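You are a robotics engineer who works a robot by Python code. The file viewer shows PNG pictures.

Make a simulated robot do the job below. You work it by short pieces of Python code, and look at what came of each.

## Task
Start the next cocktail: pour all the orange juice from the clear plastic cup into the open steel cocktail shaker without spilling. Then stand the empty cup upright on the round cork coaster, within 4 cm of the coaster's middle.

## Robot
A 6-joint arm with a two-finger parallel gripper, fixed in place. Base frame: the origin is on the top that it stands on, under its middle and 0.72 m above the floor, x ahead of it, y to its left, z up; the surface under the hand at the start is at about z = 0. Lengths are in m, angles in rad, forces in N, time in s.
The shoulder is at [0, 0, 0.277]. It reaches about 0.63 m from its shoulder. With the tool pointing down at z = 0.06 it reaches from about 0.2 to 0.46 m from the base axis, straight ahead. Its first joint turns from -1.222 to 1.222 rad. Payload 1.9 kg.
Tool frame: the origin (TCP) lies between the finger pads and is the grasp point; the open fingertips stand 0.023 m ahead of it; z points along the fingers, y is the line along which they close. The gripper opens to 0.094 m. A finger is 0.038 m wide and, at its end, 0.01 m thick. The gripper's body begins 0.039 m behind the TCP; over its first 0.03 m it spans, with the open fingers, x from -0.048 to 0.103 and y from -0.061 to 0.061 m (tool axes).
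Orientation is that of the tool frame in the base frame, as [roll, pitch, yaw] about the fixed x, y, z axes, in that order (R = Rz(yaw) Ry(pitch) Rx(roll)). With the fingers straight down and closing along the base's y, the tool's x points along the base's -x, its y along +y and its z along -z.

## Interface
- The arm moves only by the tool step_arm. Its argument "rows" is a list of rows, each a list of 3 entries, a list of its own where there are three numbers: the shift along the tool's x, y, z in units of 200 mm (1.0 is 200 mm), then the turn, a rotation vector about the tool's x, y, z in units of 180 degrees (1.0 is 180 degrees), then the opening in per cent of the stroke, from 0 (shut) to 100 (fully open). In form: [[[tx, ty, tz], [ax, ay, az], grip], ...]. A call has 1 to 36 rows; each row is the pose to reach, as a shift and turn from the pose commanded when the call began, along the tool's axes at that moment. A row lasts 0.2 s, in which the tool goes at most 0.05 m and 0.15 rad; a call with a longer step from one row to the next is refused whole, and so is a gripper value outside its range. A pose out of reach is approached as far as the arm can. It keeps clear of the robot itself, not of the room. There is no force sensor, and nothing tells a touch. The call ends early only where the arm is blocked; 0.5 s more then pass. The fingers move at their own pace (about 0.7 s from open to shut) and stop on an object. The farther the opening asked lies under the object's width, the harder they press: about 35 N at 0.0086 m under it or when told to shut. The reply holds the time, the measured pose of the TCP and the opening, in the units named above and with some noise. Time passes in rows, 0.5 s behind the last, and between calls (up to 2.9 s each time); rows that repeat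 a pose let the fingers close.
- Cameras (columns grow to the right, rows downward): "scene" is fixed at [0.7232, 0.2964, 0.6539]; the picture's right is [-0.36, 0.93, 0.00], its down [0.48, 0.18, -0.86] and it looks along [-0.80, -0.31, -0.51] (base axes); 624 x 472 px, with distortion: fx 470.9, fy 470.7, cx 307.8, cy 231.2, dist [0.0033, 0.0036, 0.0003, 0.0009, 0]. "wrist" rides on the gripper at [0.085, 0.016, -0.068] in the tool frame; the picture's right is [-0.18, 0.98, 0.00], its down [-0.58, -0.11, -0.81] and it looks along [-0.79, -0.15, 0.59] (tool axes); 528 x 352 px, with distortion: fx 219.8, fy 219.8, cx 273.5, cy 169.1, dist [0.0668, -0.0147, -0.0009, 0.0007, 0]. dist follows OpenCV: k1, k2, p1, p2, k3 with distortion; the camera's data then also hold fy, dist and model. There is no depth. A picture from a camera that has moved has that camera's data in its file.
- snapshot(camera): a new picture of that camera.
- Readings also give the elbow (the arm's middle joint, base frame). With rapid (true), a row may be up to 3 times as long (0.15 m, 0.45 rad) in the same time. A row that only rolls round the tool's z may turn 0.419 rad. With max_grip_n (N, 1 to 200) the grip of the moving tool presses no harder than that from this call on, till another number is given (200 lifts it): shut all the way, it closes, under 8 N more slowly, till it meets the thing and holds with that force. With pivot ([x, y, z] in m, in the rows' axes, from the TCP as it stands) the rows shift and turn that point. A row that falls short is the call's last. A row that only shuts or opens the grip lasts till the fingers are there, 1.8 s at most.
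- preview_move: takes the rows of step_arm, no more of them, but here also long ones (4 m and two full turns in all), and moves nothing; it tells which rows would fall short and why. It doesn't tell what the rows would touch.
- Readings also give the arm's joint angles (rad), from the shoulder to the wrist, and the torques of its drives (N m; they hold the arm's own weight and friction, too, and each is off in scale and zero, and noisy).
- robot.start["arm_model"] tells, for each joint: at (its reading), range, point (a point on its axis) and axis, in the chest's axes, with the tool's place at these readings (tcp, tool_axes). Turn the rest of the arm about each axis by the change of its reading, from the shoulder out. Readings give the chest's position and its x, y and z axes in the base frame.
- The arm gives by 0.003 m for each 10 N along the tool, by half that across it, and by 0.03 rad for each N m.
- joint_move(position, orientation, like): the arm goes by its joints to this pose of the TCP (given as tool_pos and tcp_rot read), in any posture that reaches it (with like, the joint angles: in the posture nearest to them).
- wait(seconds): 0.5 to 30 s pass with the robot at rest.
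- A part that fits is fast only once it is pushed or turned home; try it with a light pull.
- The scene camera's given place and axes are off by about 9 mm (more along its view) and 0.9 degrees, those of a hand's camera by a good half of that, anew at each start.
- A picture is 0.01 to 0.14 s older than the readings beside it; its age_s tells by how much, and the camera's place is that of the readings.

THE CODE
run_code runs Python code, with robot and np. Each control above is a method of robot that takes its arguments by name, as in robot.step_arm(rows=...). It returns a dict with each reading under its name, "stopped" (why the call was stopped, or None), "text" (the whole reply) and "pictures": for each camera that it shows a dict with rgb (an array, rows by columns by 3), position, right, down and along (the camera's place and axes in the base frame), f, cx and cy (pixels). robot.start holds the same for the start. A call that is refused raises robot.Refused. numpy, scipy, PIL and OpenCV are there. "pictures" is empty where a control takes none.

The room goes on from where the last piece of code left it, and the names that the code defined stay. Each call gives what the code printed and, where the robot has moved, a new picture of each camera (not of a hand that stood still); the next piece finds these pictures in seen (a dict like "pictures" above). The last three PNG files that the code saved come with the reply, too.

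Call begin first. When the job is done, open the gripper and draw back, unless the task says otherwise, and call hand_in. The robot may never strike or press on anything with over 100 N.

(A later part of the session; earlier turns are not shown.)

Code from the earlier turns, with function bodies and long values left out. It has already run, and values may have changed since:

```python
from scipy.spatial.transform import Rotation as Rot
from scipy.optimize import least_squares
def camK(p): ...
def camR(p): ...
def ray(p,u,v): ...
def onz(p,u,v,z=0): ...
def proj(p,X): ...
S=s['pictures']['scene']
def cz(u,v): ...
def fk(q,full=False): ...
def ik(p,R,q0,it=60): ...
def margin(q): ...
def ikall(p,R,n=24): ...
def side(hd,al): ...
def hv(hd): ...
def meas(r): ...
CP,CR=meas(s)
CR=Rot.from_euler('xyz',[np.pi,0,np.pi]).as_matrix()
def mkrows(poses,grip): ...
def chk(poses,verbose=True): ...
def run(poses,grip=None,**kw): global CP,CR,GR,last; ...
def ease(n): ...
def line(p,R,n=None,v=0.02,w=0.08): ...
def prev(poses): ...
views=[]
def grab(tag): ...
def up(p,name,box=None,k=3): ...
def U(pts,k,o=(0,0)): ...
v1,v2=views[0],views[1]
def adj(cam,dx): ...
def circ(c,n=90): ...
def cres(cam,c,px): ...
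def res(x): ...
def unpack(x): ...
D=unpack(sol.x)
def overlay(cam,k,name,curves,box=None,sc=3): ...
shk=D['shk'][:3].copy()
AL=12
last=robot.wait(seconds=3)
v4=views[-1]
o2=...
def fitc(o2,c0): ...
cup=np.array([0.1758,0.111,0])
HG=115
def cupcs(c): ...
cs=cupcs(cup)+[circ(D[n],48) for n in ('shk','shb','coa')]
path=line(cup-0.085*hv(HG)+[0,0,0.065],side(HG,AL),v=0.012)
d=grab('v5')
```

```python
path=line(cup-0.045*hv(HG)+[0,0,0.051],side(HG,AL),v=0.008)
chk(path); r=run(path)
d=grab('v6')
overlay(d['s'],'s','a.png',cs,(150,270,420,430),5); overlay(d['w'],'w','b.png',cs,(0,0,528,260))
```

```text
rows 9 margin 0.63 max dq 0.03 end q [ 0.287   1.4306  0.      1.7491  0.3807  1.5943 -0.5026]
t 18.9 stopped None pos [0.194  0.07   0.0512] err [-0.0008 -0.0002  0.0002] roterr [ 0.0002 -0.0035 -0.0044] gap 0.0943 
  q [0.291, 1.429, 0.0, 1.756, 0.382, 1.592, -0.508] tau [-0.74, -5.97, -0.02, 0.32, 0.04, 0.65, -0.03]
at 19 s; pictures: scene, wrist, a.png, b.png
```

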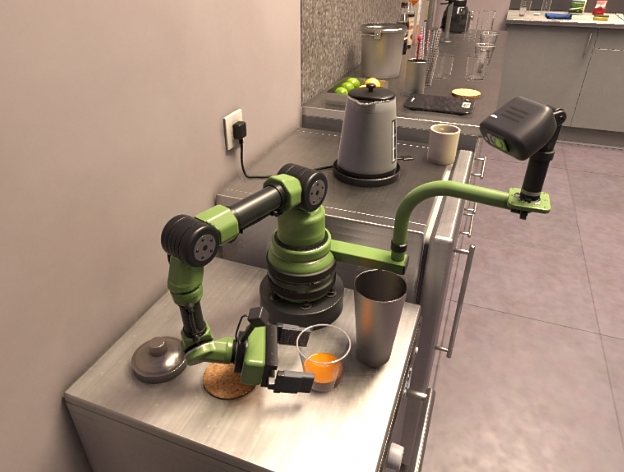

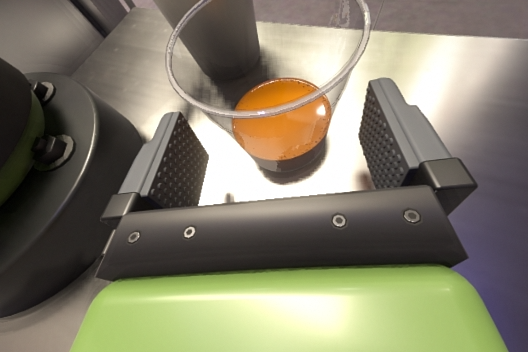

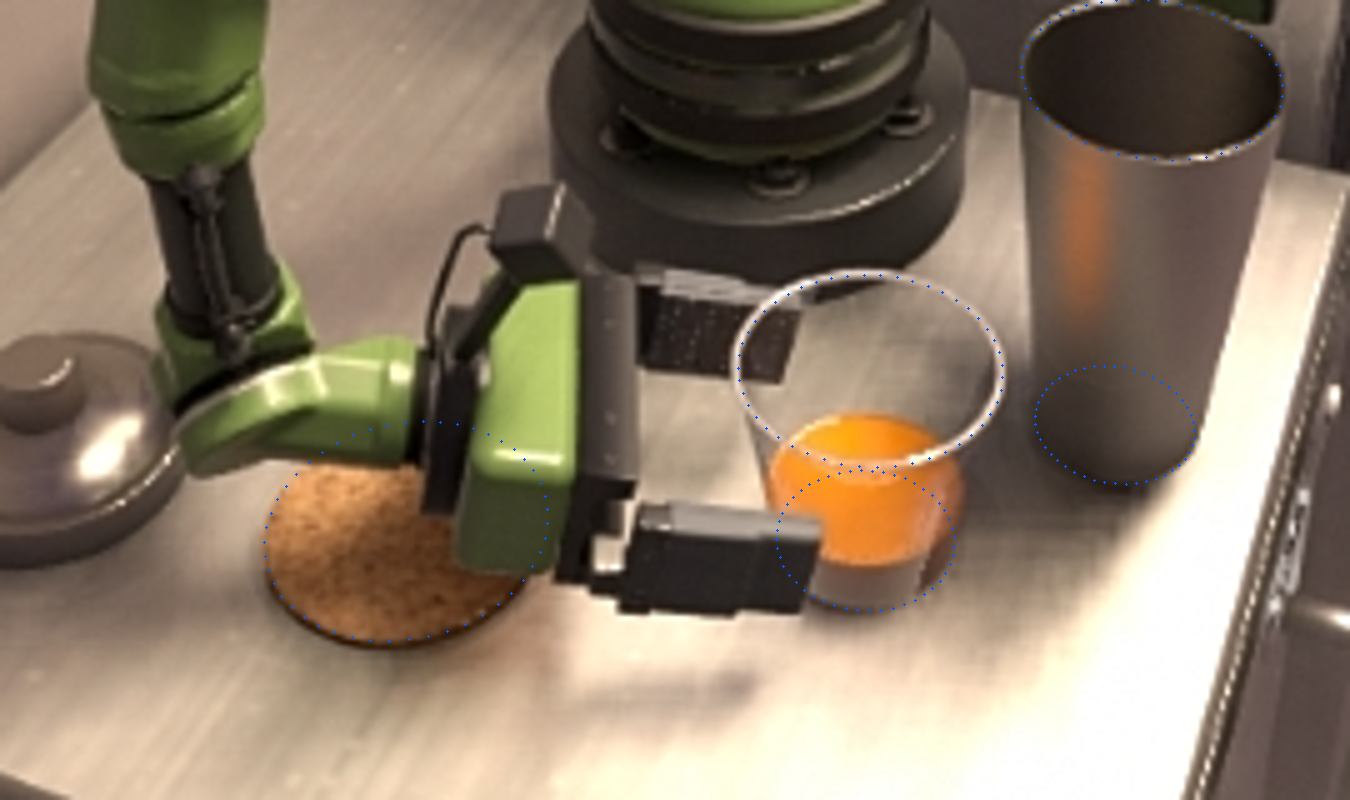

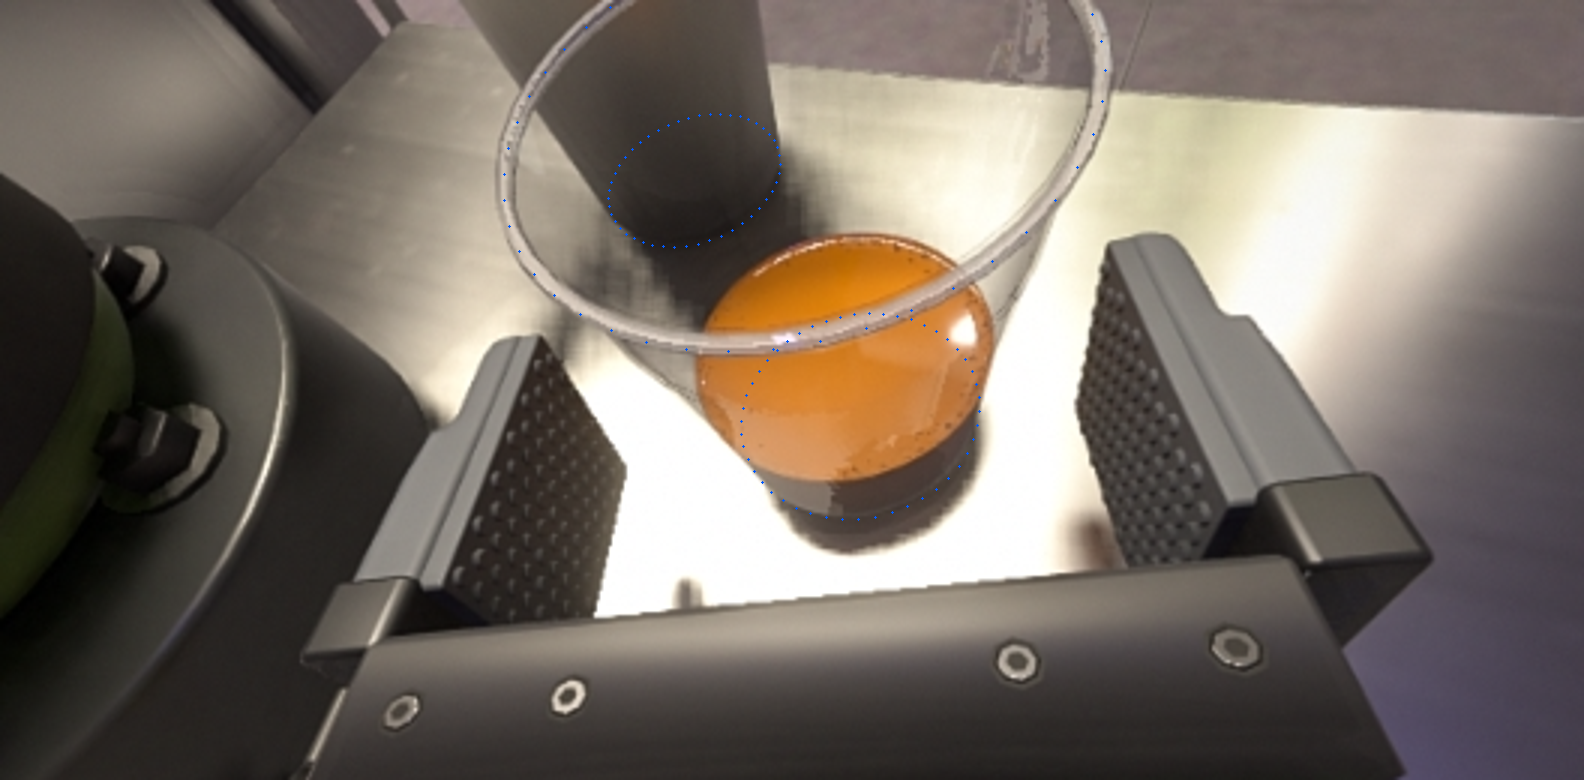

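```python
path=line(cup-0.013*hv(HG)+[0,0,0.047],side(HG,AL),v=0.006)
chk(path); r=run(path)
d=grab('v7')
overlay(d['s'],'s','a.png',cs,(150,270,420,430),5); overlay(d['w'],'w','b.png',cs,(0,0,528,260))
```

```text
rows 9 margin 0.62 max dq 0.03 end q [ 0.1928  1.4436  0.      1.8352  0.5247  1.5247 -0.5612]
t 20.9 stopped None pos [0.1814 0.0995 0.0476] err [0.0001 0.0003 0.0006] roterr [ 0.0009 -0.0027 -0.0044] gap 0.0943 
  q [0.197, 1.44, 0.0, 1.84, 0.525, 1.525, -0.564] tau [-0.73, -5.3, -0.11, 0.51, -0.05, 0.65, -0.02]
at 21 s; pictures: scene, wrist, a.png, b.png
```

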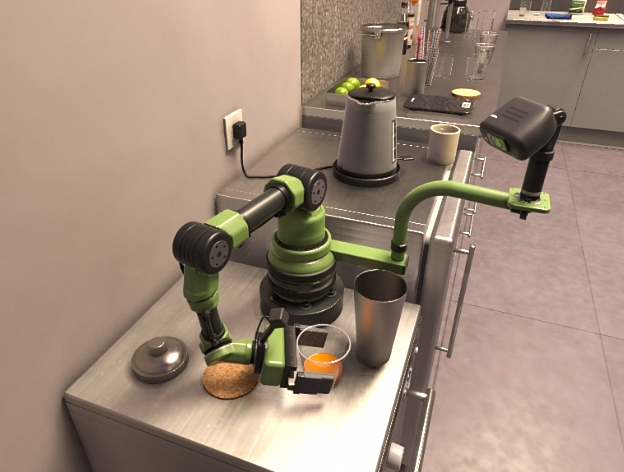

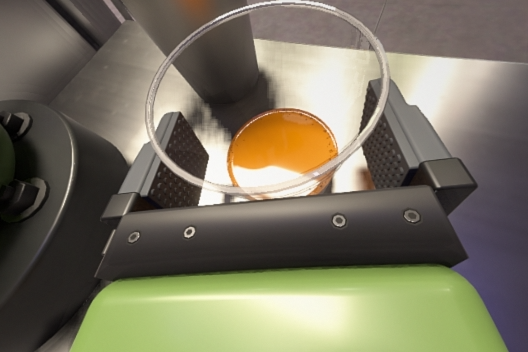

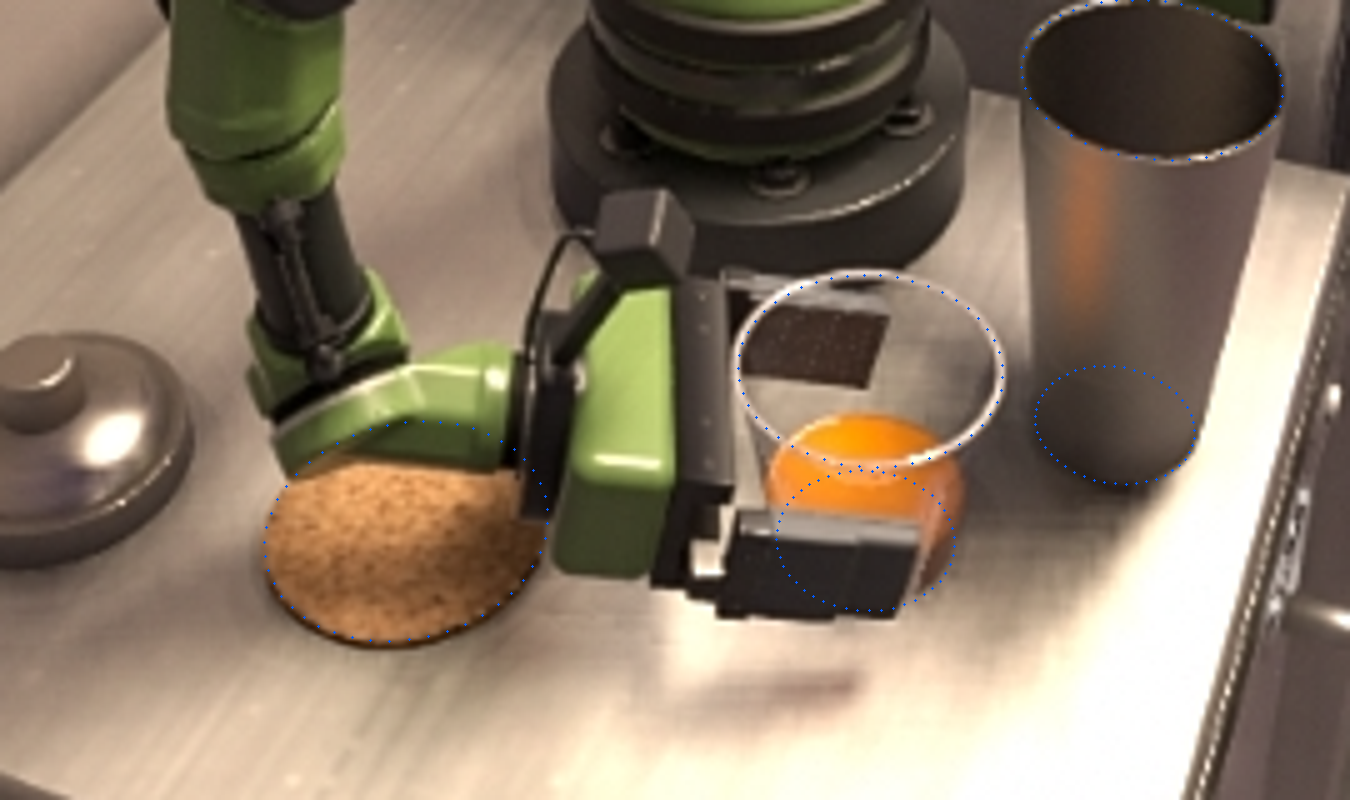

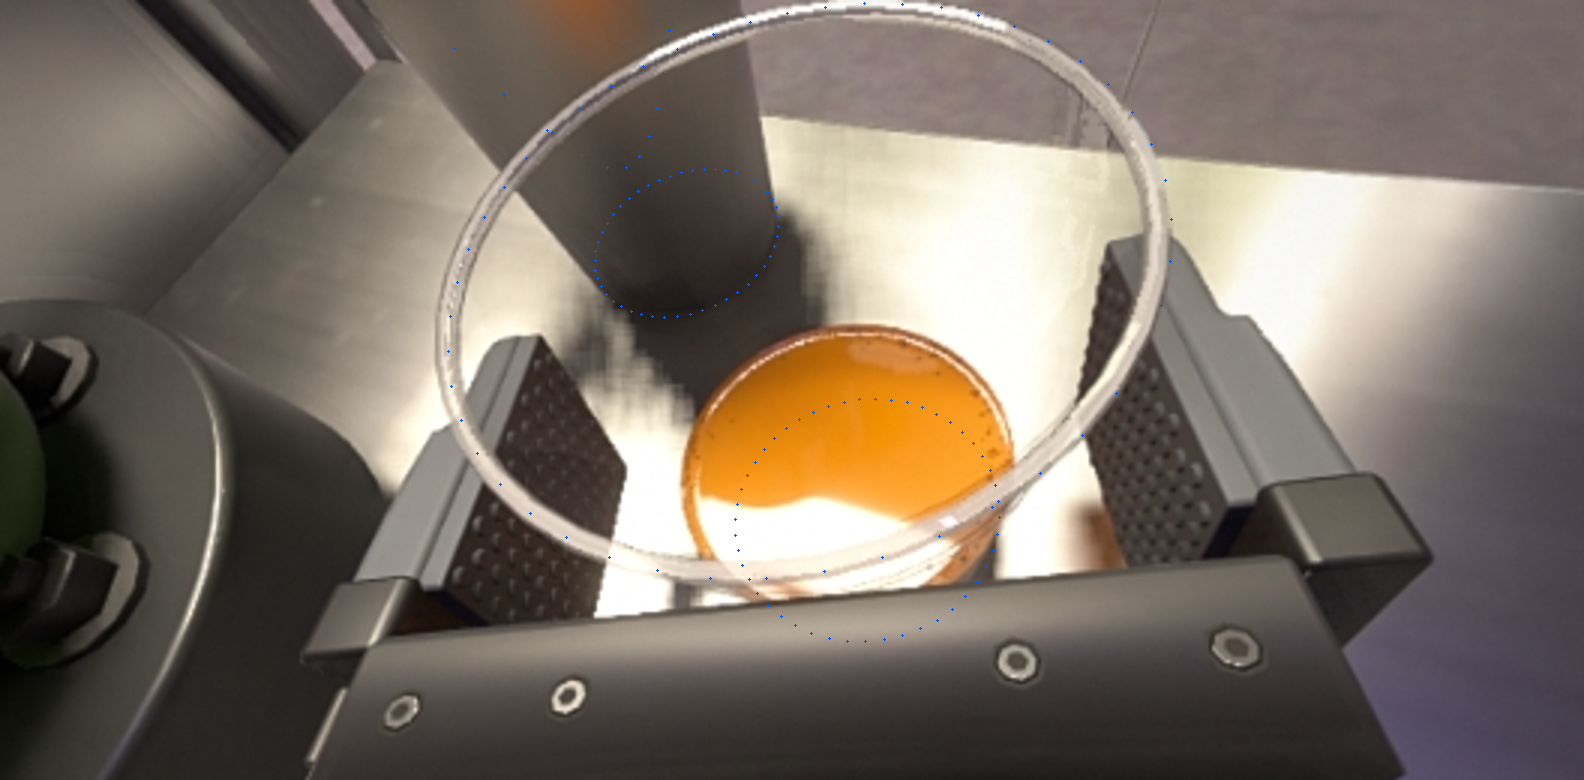

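```python
r=run([(CP,CR)]*6,grip=0,max_grip_n=5)
print(r['text'])
d=grab('v8')
overlay(d['s'],'s','a.png',cs,(150,270,420,430),5); overlay(d['w'],'w','b.png',cs[:2],(0,0,528,260))
```

```text
t 23.0 stopped None pos [0.1812 0.0995 0.0476] err [-0.0001  0.0003  0.0006] roterr [ 0.0028 -0.002  -0.0034] gap 0.0802 
  q [0.197, 1.44, 0.0, 1.84, 0.525, 1.525, -0.565] tau [-0.43, -5.84, -0.1, 0.25, -0.07, 0.66, 0.01]
time: 23.0
tool_pos: [0.1812, 0.0995, 0.0476]
tcp_rot: [3.127, -1.363, 2.018]
finger_gap: 0.0802
joint angles: [0.197, 1.44, 0.0, 1.84, 0.525, 1.525, -0.565]
joint torques: [-0.43, -5.84, -0.1, 0.25, -0.07, 0.66, 0.01]
elbow: [0.2549, -0.0533, 0.2879]
joints allow a turn about the tool's z of: [3.491, -2.443]
chest position: [0.0017, 0.0003, 0.2761]
chest axes: [[1.0, 0.0, 0.0], [0.0, 1.0, 0.0], [0.0, 0.0, 1.0]]
at 23 s; pictures: scene, wrist, a.png, b.png
```

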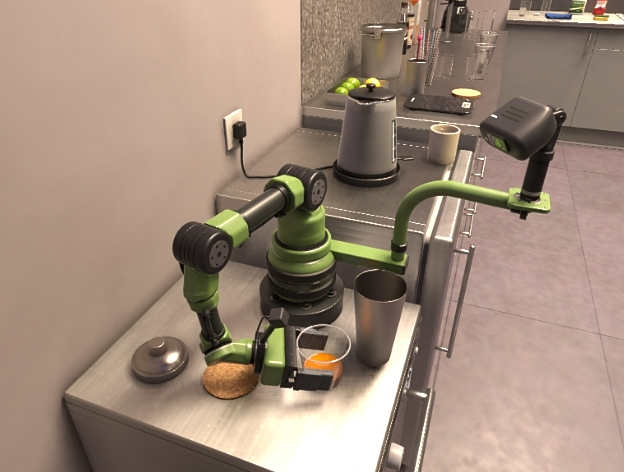

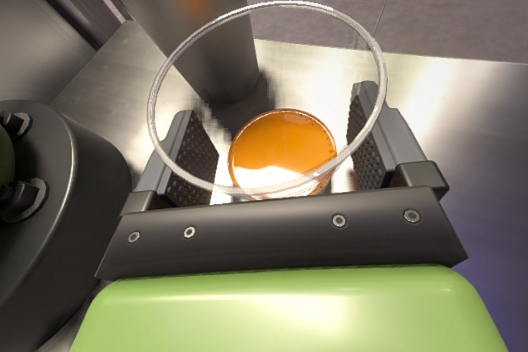

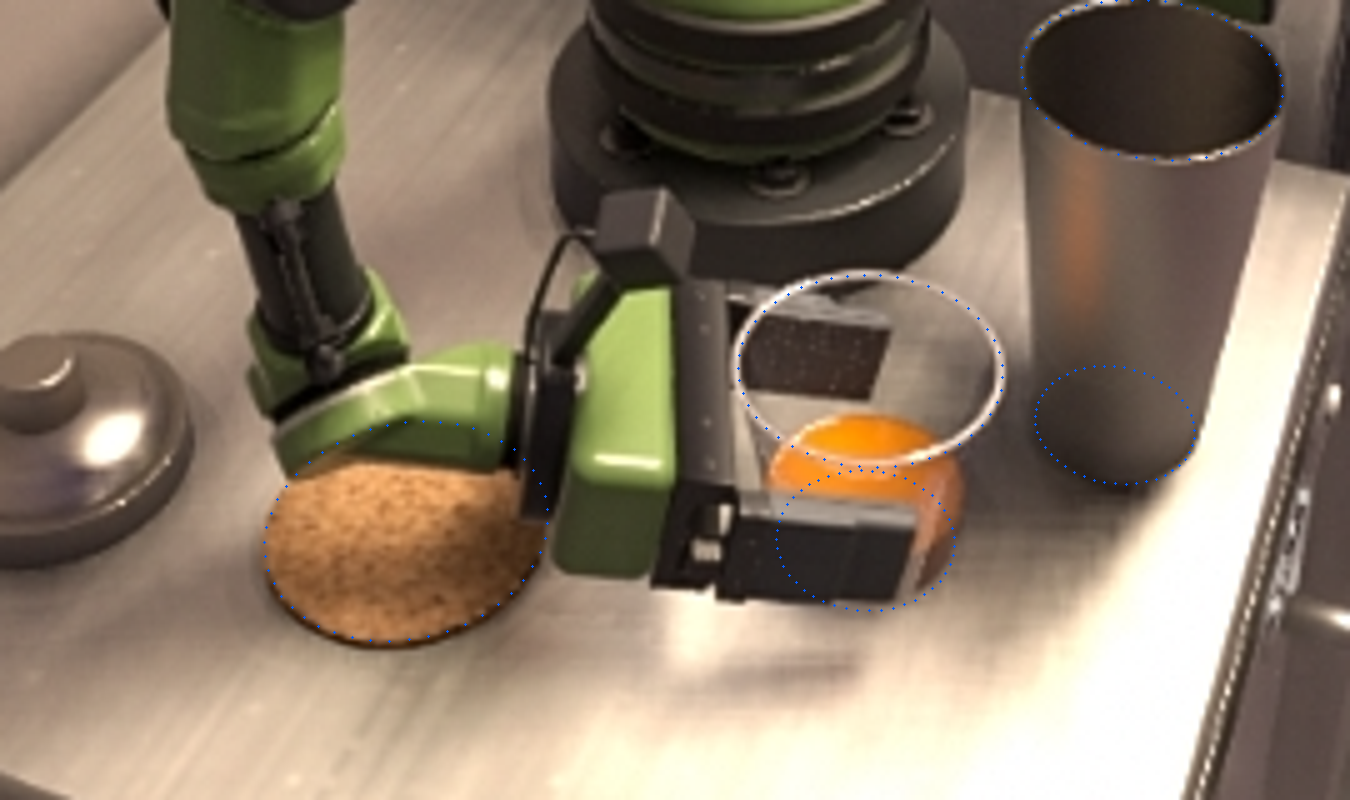

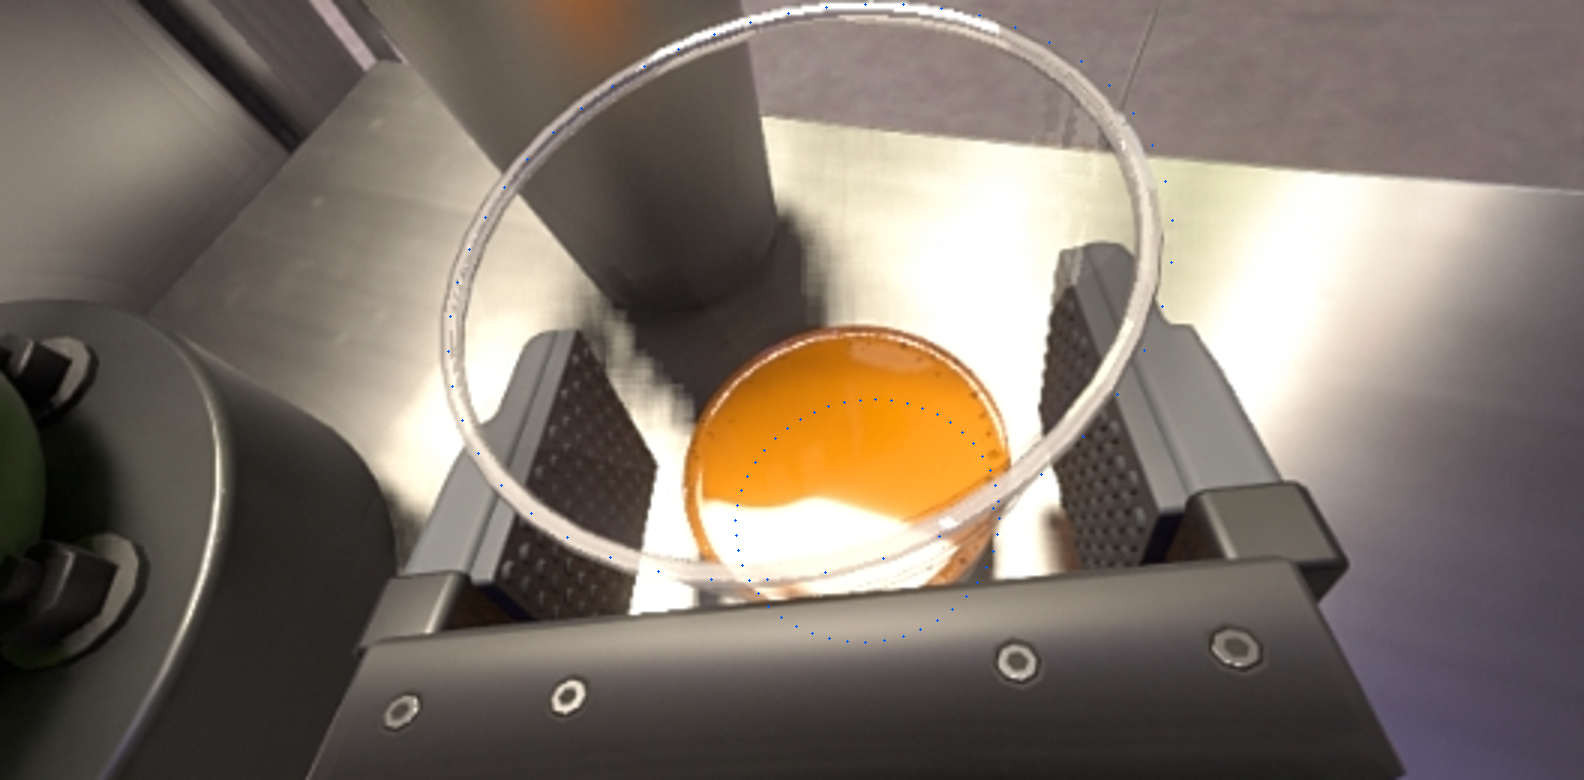

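```python
GP,GRm=CP.copy(),CR.copy()
cupT=GRm.T@(cup-GP)   # cup's bottom centre in the tool frame
upT=GRm.T@np.array([0,0,1.])
csT=[(c-GP)@GRm for c in cupcs(cup)]
def held(m=None):
    p,R=m or meas(last); return [c@R.T+p for c in csT]
r=run(line(CP+[0,0,0.03],CR,n=8))
d=grab('v9')
overlay(d['s'],'s','a.png',held(),(150,270,420,430),5); overlay(d['w'],'w','b.png',held(),(0,0,528,260))
```

```text
t 25.1 stopped None pos [0.1811 0.0996 0.077 ] err [-0.0002  0.0004  0.    ] roterr [ 0.0009 -0.0027 -0.0054] gap 0.0802 
  q [0.194, 1.325, 0.0, 1.943, 0.522, 1.532, -0.559] tau [0.0, -6.3, 0.09, 0.56, -0.21, 0.93, 0.04]
at 25 s; pictures: scene, wrist, a.png, b.png
```

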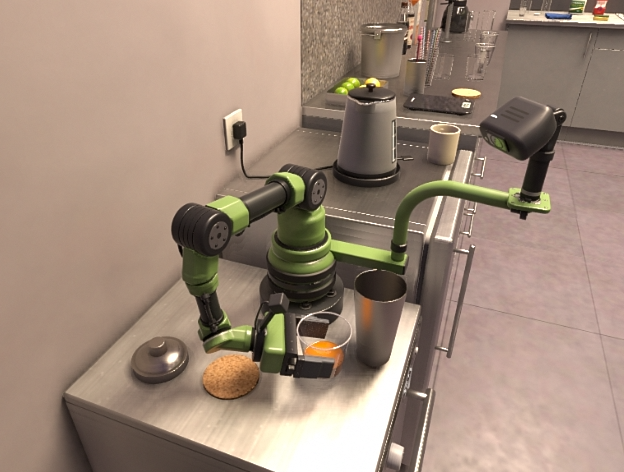

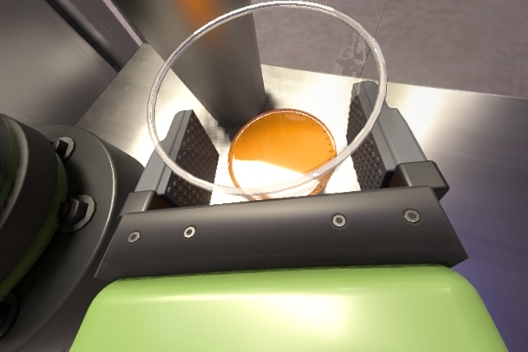

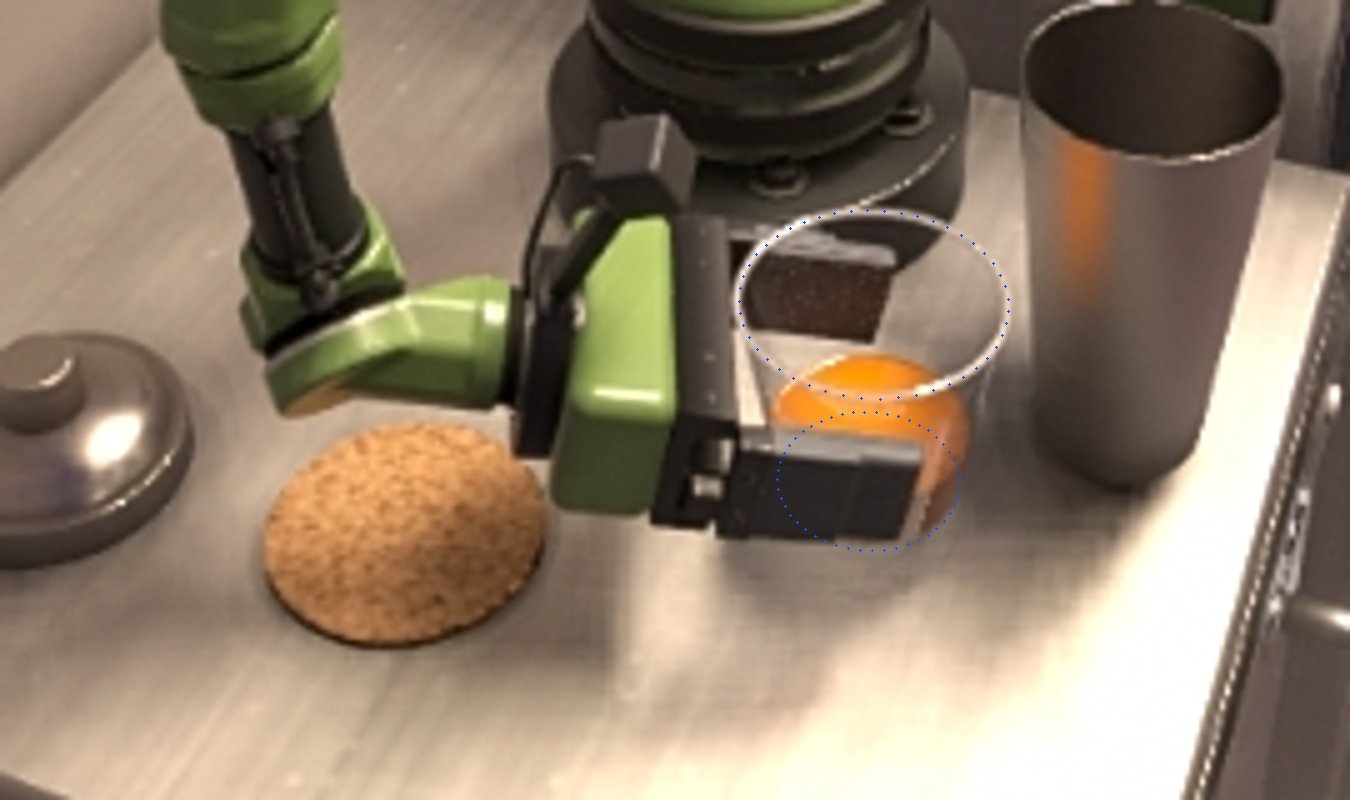

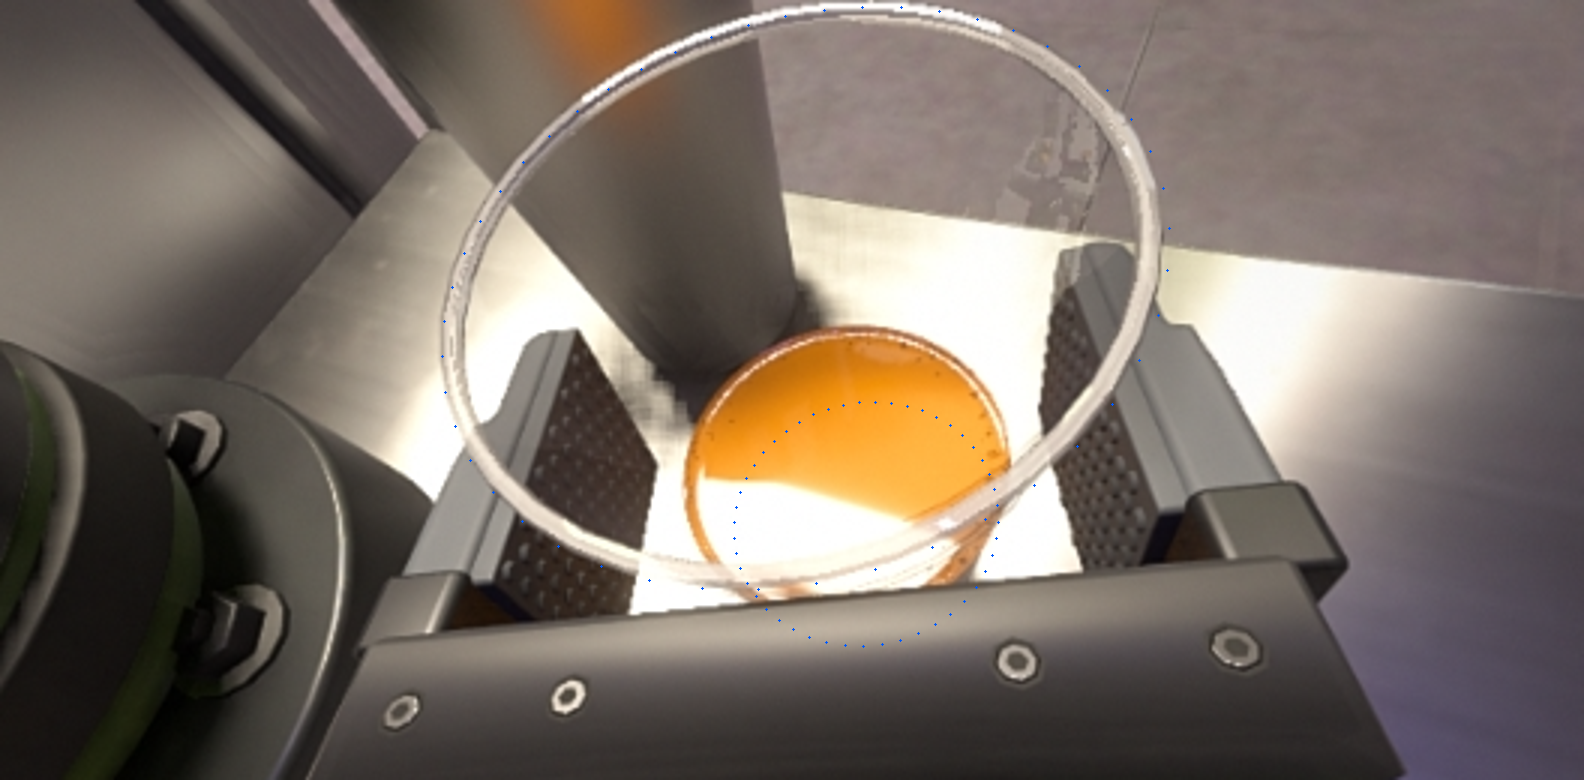

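```python
def tri(lst):
    A=np.zeros((3,3)); b=np.zeros(3)
    for cam,k,px in lst:
        c=adj(cam,D[k]); dd=ray(c,*px); M=np.eye(3)-np.outer(dd,dd); A+=M; b+=M@c['position']
    return np.linalg.solve(A,b)
print('post collar',tri([(S,'s',(399,247)),(v1['w'],'w',(121.5,31.5))]))
lipT=cupT+0.0835*upT+0.0445*np.array([0,-1,0])
def box(x,y,z,st=0.004):
    g=[np.linspace(a,b,int(np.ceil((b-a)/st))+1) for a,b in (x,y,z)]
    P=np.array(np.meshgrid(*g)).reshape(3,-1).T
    on=np.zeros(len(P),bool)
    for i,(a,b) in enumerate((x,y,z)): on|=np.isclose(P[:,i],a)|np.isclose(P[:,i],b)
    return P[on]
parts=dict(fin=np.vstack([box((-.019,.019),(-.055,-.04),(-.039,.023)),box((-.02,.02),(-.061,-.04),(-.042,-.028))]),
  body=box((-.048,.035),(-.062,.062),(-.11,-.039)),cam=box((.035,.118),(-.008,.042),(-.1,-.05)),
  cup=np.vstack([(circ([cup[0],cup[1],z,0.032+0.0135*z/0.0835],60)-GP)@GRm for z in np.linspace(0,0.085,18)]))
def shdist(P):
    r=np.linalg.norm(P[:,:2]-shk[:2],axis=1); z=P[:,2]
    a=np.array([0.030,0]); b=np.array([0.0445,shk[2]]); X=np.c_[r,z]; t=np.clip((X-a)@(b-a)/((b-a)@(b-a)),0,1)
    return np.linalg.norm(X-(a+t[:,None]*(b-a)),axis=1).min()
def clear(p,R): return {k:round(shdist(v@R.T+p),3) for k,v in parts.items()}
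HP=145
def pourpose(th):
    back=np.interp(th,[0,30,55,65,90,120],[0.062,0.04,0.016,0.012,0.010,0.006])
    hgt=np.interp(th,[0,30,55,65,75,90,105,120],[0.065,0.062,0.048,0.041,0.035,0.027,0.021,0.018])
    R=Rot.from_rotvec(-hv(HP)*np.radians(th)).as_matrix()@side(HP,AL)
    lip=shk+[0,0,hgt]-back*hv(HP+90)
    return lip-R@lipT,R
q=np.array(last['joint angles'])
for th in (0,10,20,30,40,50,55,60,65,70,75,80,90,100,110,120,125):
    p,R=pourpose(th); q,e=ik(p,R,q); print(th,p,clear(p,R),q.round(2),round(margin(q),2))
```

```text
post collar [-0.0326  0.1859  0.167 ]
0 [0.1619 0.2591 0.1924] {'fin': np.float64(0.009), 'body': np.float64(0.029), 'cam': np.float64(0.1), 'cup': np.float64(0.027)} [-0.51  0.99  0.    1.7   0.46  1.91 -0.21] 0.68
10 [0.1609 0.2577 0.1997] {'fin': np.float64(0.011), 'body': np.float64(0.03), 'cam': np.float64(0.099), 'cup': np.float64(0.03)} [-0.5   0.95  0.    1.75  0.5   1.89 -0.39] 0.69
20 [0.1591 0.2551 0.2078] {'fin': np.float64(0.014), 'body': np.float64(0.031), 'cam': np.float64(0.098), 'cup': np.float64(0.032)} [-0.49  0.91  0.    1.81  0.53  1.88 -0.57] 0.7
30 [0.1563 0.2511 0.2165] {'fin': np.float64(0.017), 'body': np.float64(0.031), 'cam': np.float64(0.097), 'cup': np.float64(0.035)} [-0.47  0.87  0.    1.87  0.55  1.88 -0.76] 0.7
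40 [0.1513 0.2439 0.2209] {'fin': np.float64(0.015), 'body': np.float64(0.028), 'cam': np.float64(0.092), 'cup': np.float64(0.033)} [-0.45  0.85  0.    1.94  0.57  1.88 -0.98] 0.63
50 [0.1452 0.2352 0.2253] {'fin': np.float64(0.013), 'body': np.float64(0.024), 'cam': np.float64(0.087), 'cup': np.float64(0.031)} [-0.43  0.83  0.    2.01  0.57  1.88 -1.2 ] 0.55
55 [0.1418 0.2304 0.2274] {'fin': np.float64(0.012), 'body': np.float64(0.023), 'cam': np.float64(0.084), 'cup': np.float64(0.03)} [-0.41  0.82  0.    2.05  0.57  1.89 -1.32] 0.52
60 [0.1397 0.2275 0.2287] {'fin': np.float64(0.013), 'body': np.float64(0.021), 'cam': np.float64(0.082), 'cup': np.float64(0.03)} [-0.4   0.82  0.    2.07  0.57  1.9  -1.43] 0.49
65 [0.1375 0.2242 0.2298] {'fin': np.float64(0.013), 'body': np.float64(0.019), 'cam': np.float64(0.079), 'cup': np.float64(0.03)} [-0.39  0.82  0.    2.1   0.57  1.91 -1.54] 0.47
70 [0.1359 0.2219 0.2312] {'fin': np.float64(0.014), 'body': np.float64(0.018), 'cam': np.float64(0.076), 'cup': np.float64(0.03)} [-0.38  0.82  0.    2.11  0.56  1.92 -1.65] 0.45
75 [0.1341 0.2194 0.2324] {'fin': np.float64(0.014), 'body': np.float64(0.016), 'cam': np.float64(0.073), 'cup': np.float64(0.031)} [-0.38  0.82  0.    2.13  0.56  1.94 -1.76] 0.44
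80 [0.1321 0.2165 0.2337] {'fin': np.float64(0.013), 'body': np.float64(0.015), 'cam': np.float64(0.071), 'cup': np.float64(0.031)} [-0.37  0.82  0.    2.15  0.55  1.95 -1.88] 0.42
90 [0.1275 0.21   0.2354] {'fin': np.float64(0.011), 'body': np.float64(0.01), 'cam': np.float64(0.064), 'cup': np.float64(0.031)} [-0.35  0.83  0.    2.18  0.52  1.98 -2.1 ] 0.38
100 [0.122  0.2021 0.2371] {'fin': np.float64(0.009), 'body': np.float64(0.005), 'cam': np.float64(0.054), 'cup': np.float64(0.033)} [-0.33  0.84  0.    2.22  0.48  2.01 -2.33] 0.35
110 [0.116  0.1935 0.2382] {'fin': np.float64(0.008), 'body': np.float64(0.002), 'cam': np.float64(0.045), 'cup': np.float64(0.032)} [-0.31  0.86  0.    2.25  0.43  2.04 -2.56] 0.32
120 [0.1096 0.1844 0.2387] {'fin': np.float64(0.009), 'body': np.float64(0.0), 'cam': np.float64(0.037), 'cup': np.float64(0.03)} [-0.28  0.87  0.    2.28  0.38  2.06 -2.78] 0.22
125 [0.1068 0.1804 0.2393] {'fin': np.float64(0.011), 'body': np.float64(0.001), 'cam': np.float64(0.034), 'cup': np.float64(0.029)} [-0.28  0.88  0.    2.29  0.36  2.07 -2.89] 0.11
at 25 s; pictures: none, as the robot has not moved
```

```python
def pourpose(th):
    back=np.interp(th,[0,30,55,65,90,120],[0.066,0.04,0.015,0.012,0.010,0.006])
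    hgt=np.interp(th,[0,30,55,65,75,90,105,120],[0.095,0.070,0.048,0.041,0.036,0.032,0.032,0.033])
    R=Rot.from_rotvec(-hv(HP)*np.radians(th)).as_matrix()@side(HP,AL)
    lip=shk+[0,0,hgt]-back*hv(HP+90)
    return lip-R@lipT,R
def minclear(path):
    C=[clear(*x) for x in path]; return {k:float(min(c[k] for c in C)) for k in C[0]}
print(minclear([pourpose(t) for t in range(0,121,5)]))
path=line([0.215,0.125,0.235],side(125,AL),n=22)
chk(path); print(minclear(path))
r=run(path)
d=grab('v10')
shc=[circ(D[n],48) for n in ('shk','shb')]
overlay(d['s'],'s','a.png',held()+shc,(170,160,440,400),5); overlay(d['w'],'w','b.png',held()+shc,(0,0,528,260))
```

```text
{'fin': 0.012, 'body': 0.014, 'cam': 0.048, 'cup': 0.029}
rows 22 margin 0.57 max dq 0.04 end q [ 0.0286  0.7862  0.      1.9092  0.2415  2.0036 -0.3093]
{'fin': 0.041, 'body': 0.098, 'cam': 0.103, 'cup': 0.023}
t 29.9 stopped None pos [0.2144 0.1253 0.2345] err [-0.0006  0.0003 -0.0005] roterr [-0.0002 -0.0039 -0.0039] gap 0.0802 
  q [0.031, 0.78, 0.0, 1.913, 0.244, 2.0, -0.309] tau [-0.24, -6.57, -0.05, -1.28, 0.3, 1.02, 0.03]
at 30 s; pictures: scene, wrist, a.png, b.png
```

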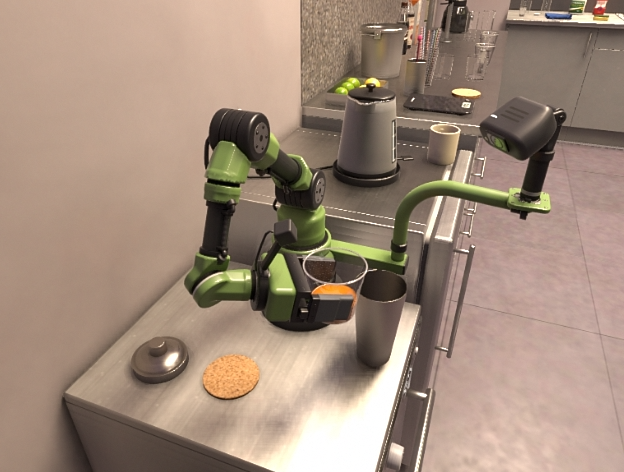

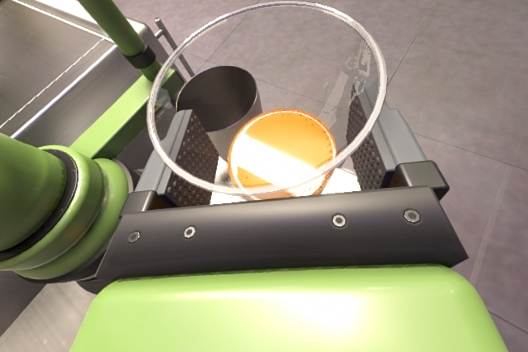

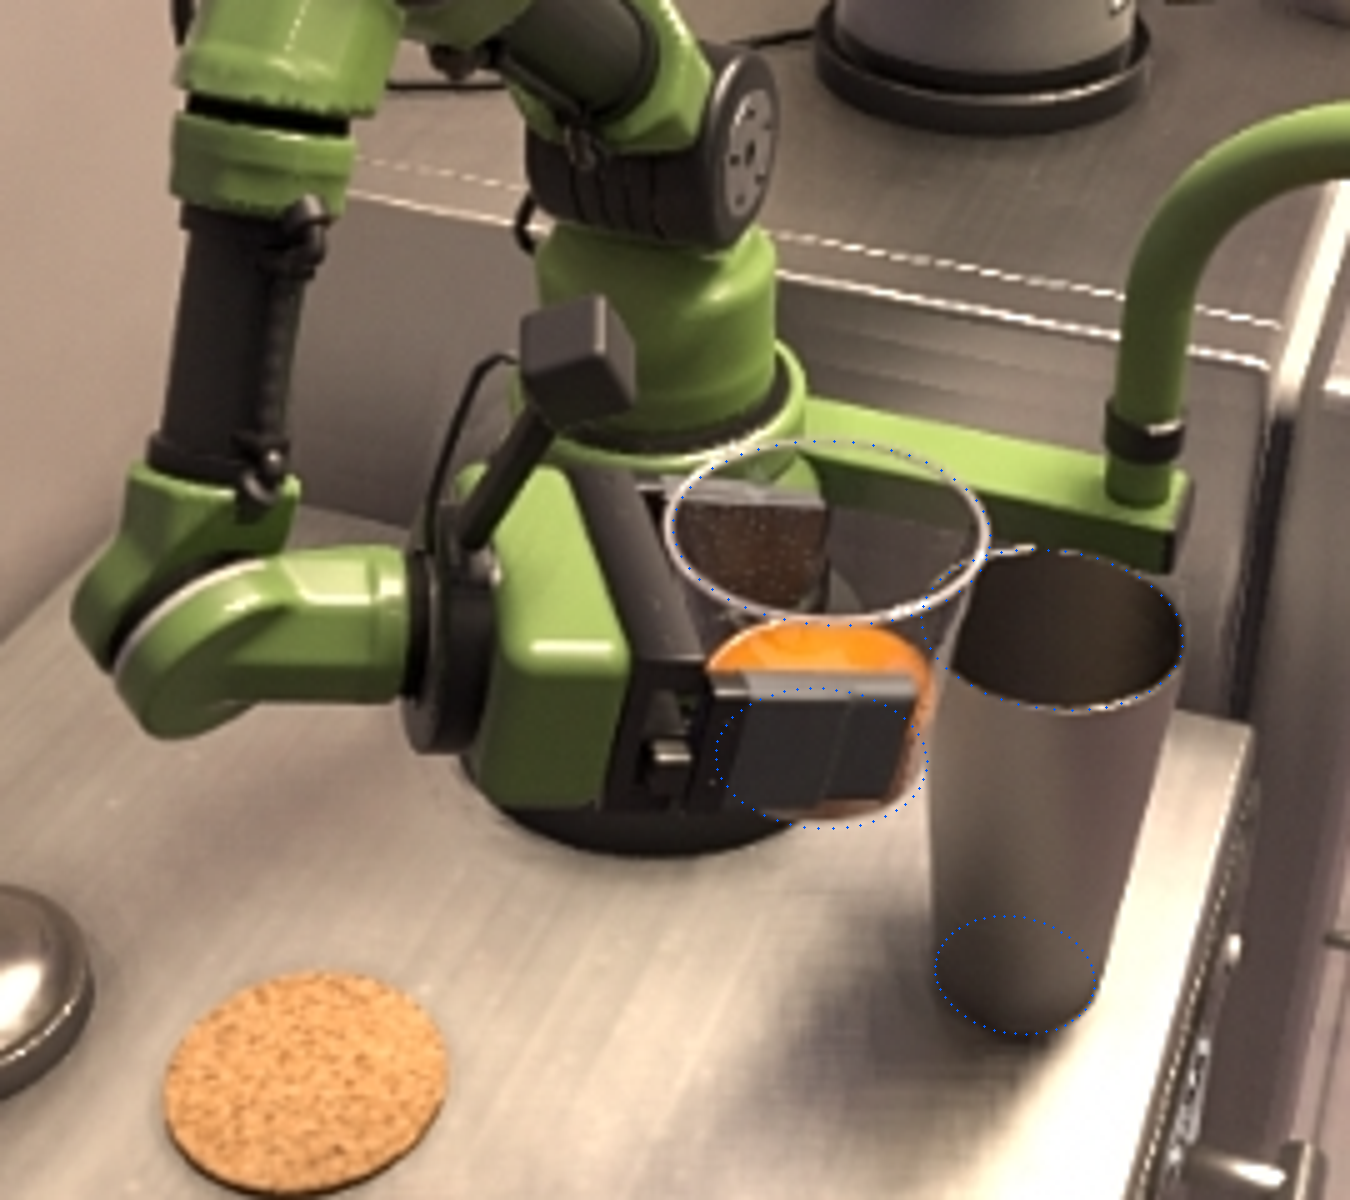

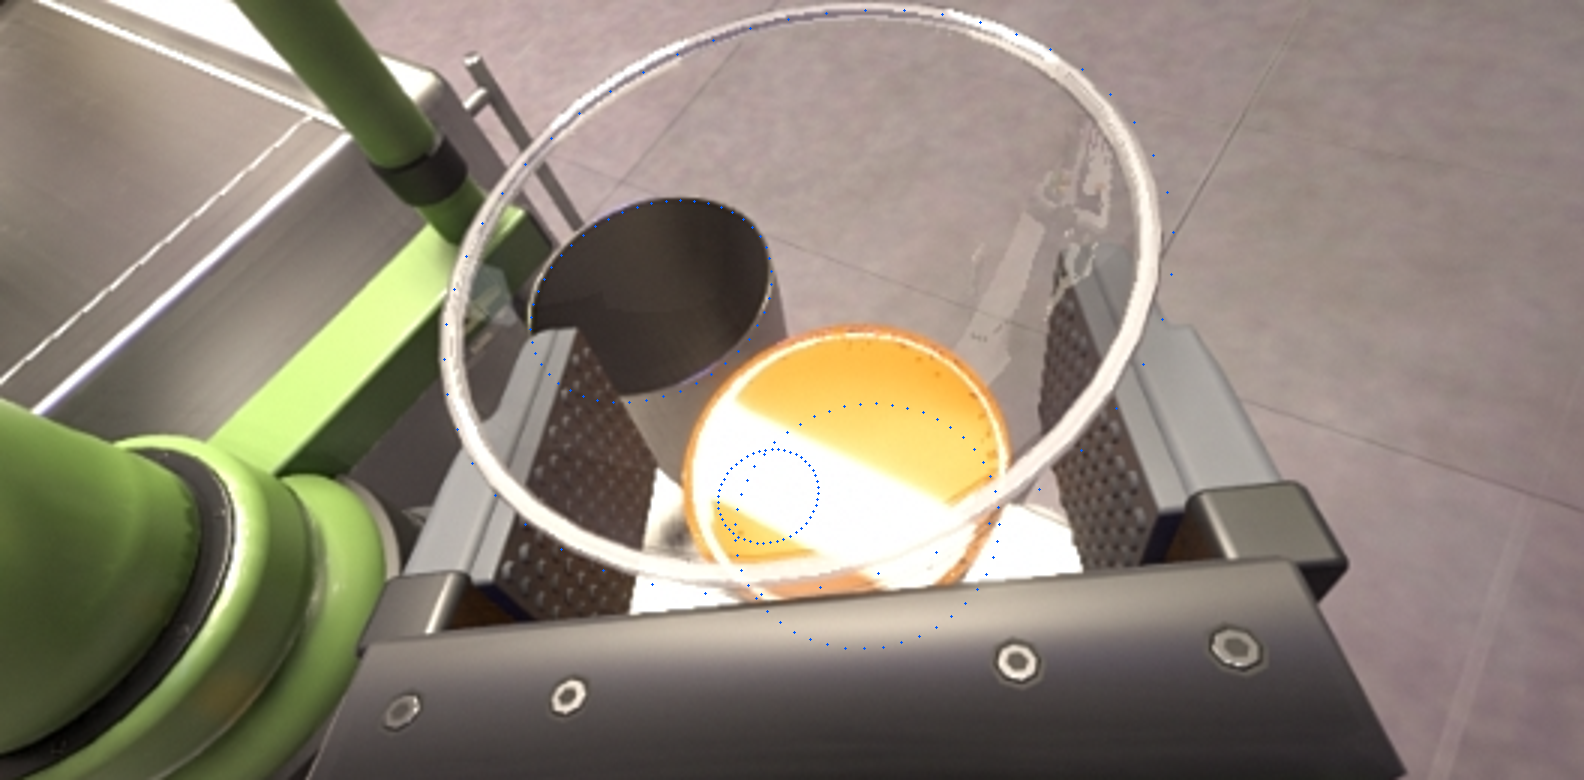

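```python
p,R=pourpose(0)
path=line(p,R,n=20)
chk(path); print(minclear(path)); prev(path+[pourpose(t) for t in range(10,121,10)])
r=run(path)
d=grab('v11')
overlay(d['s'],'s','a.png',held()+shc,(220,140,490,380),5); overlay(d['w'],'w','b.png',held()+shc,(0,0,528,260))
```

```text
rows 20 margin 0.65 max dq 0.04 end q [-0.515   0.9009  0.      1.6981  0.4391  1.9671 -0.1592]
{'fin': 0.036, 'body': 0.039, 'cam': 0.125, 'cup': 0.023}
every row is in reach
t 34.3 stopped None pos [0.1638 0.262  0.2232] err [-0.0004 -0.0004  0.0008] roterr [-0.0018 -0.0028 -0.0053] gap 0.0802 
  q [-0.513, 0.895, 0.0, 1.709, 0.445, 1.96, -0.159] tau [-0.7, -6.89, 0.04, -2.0, 0.59, 0.89, 0.07]
at 34 s; pictures: scene, wrist, a.png, b.png
```

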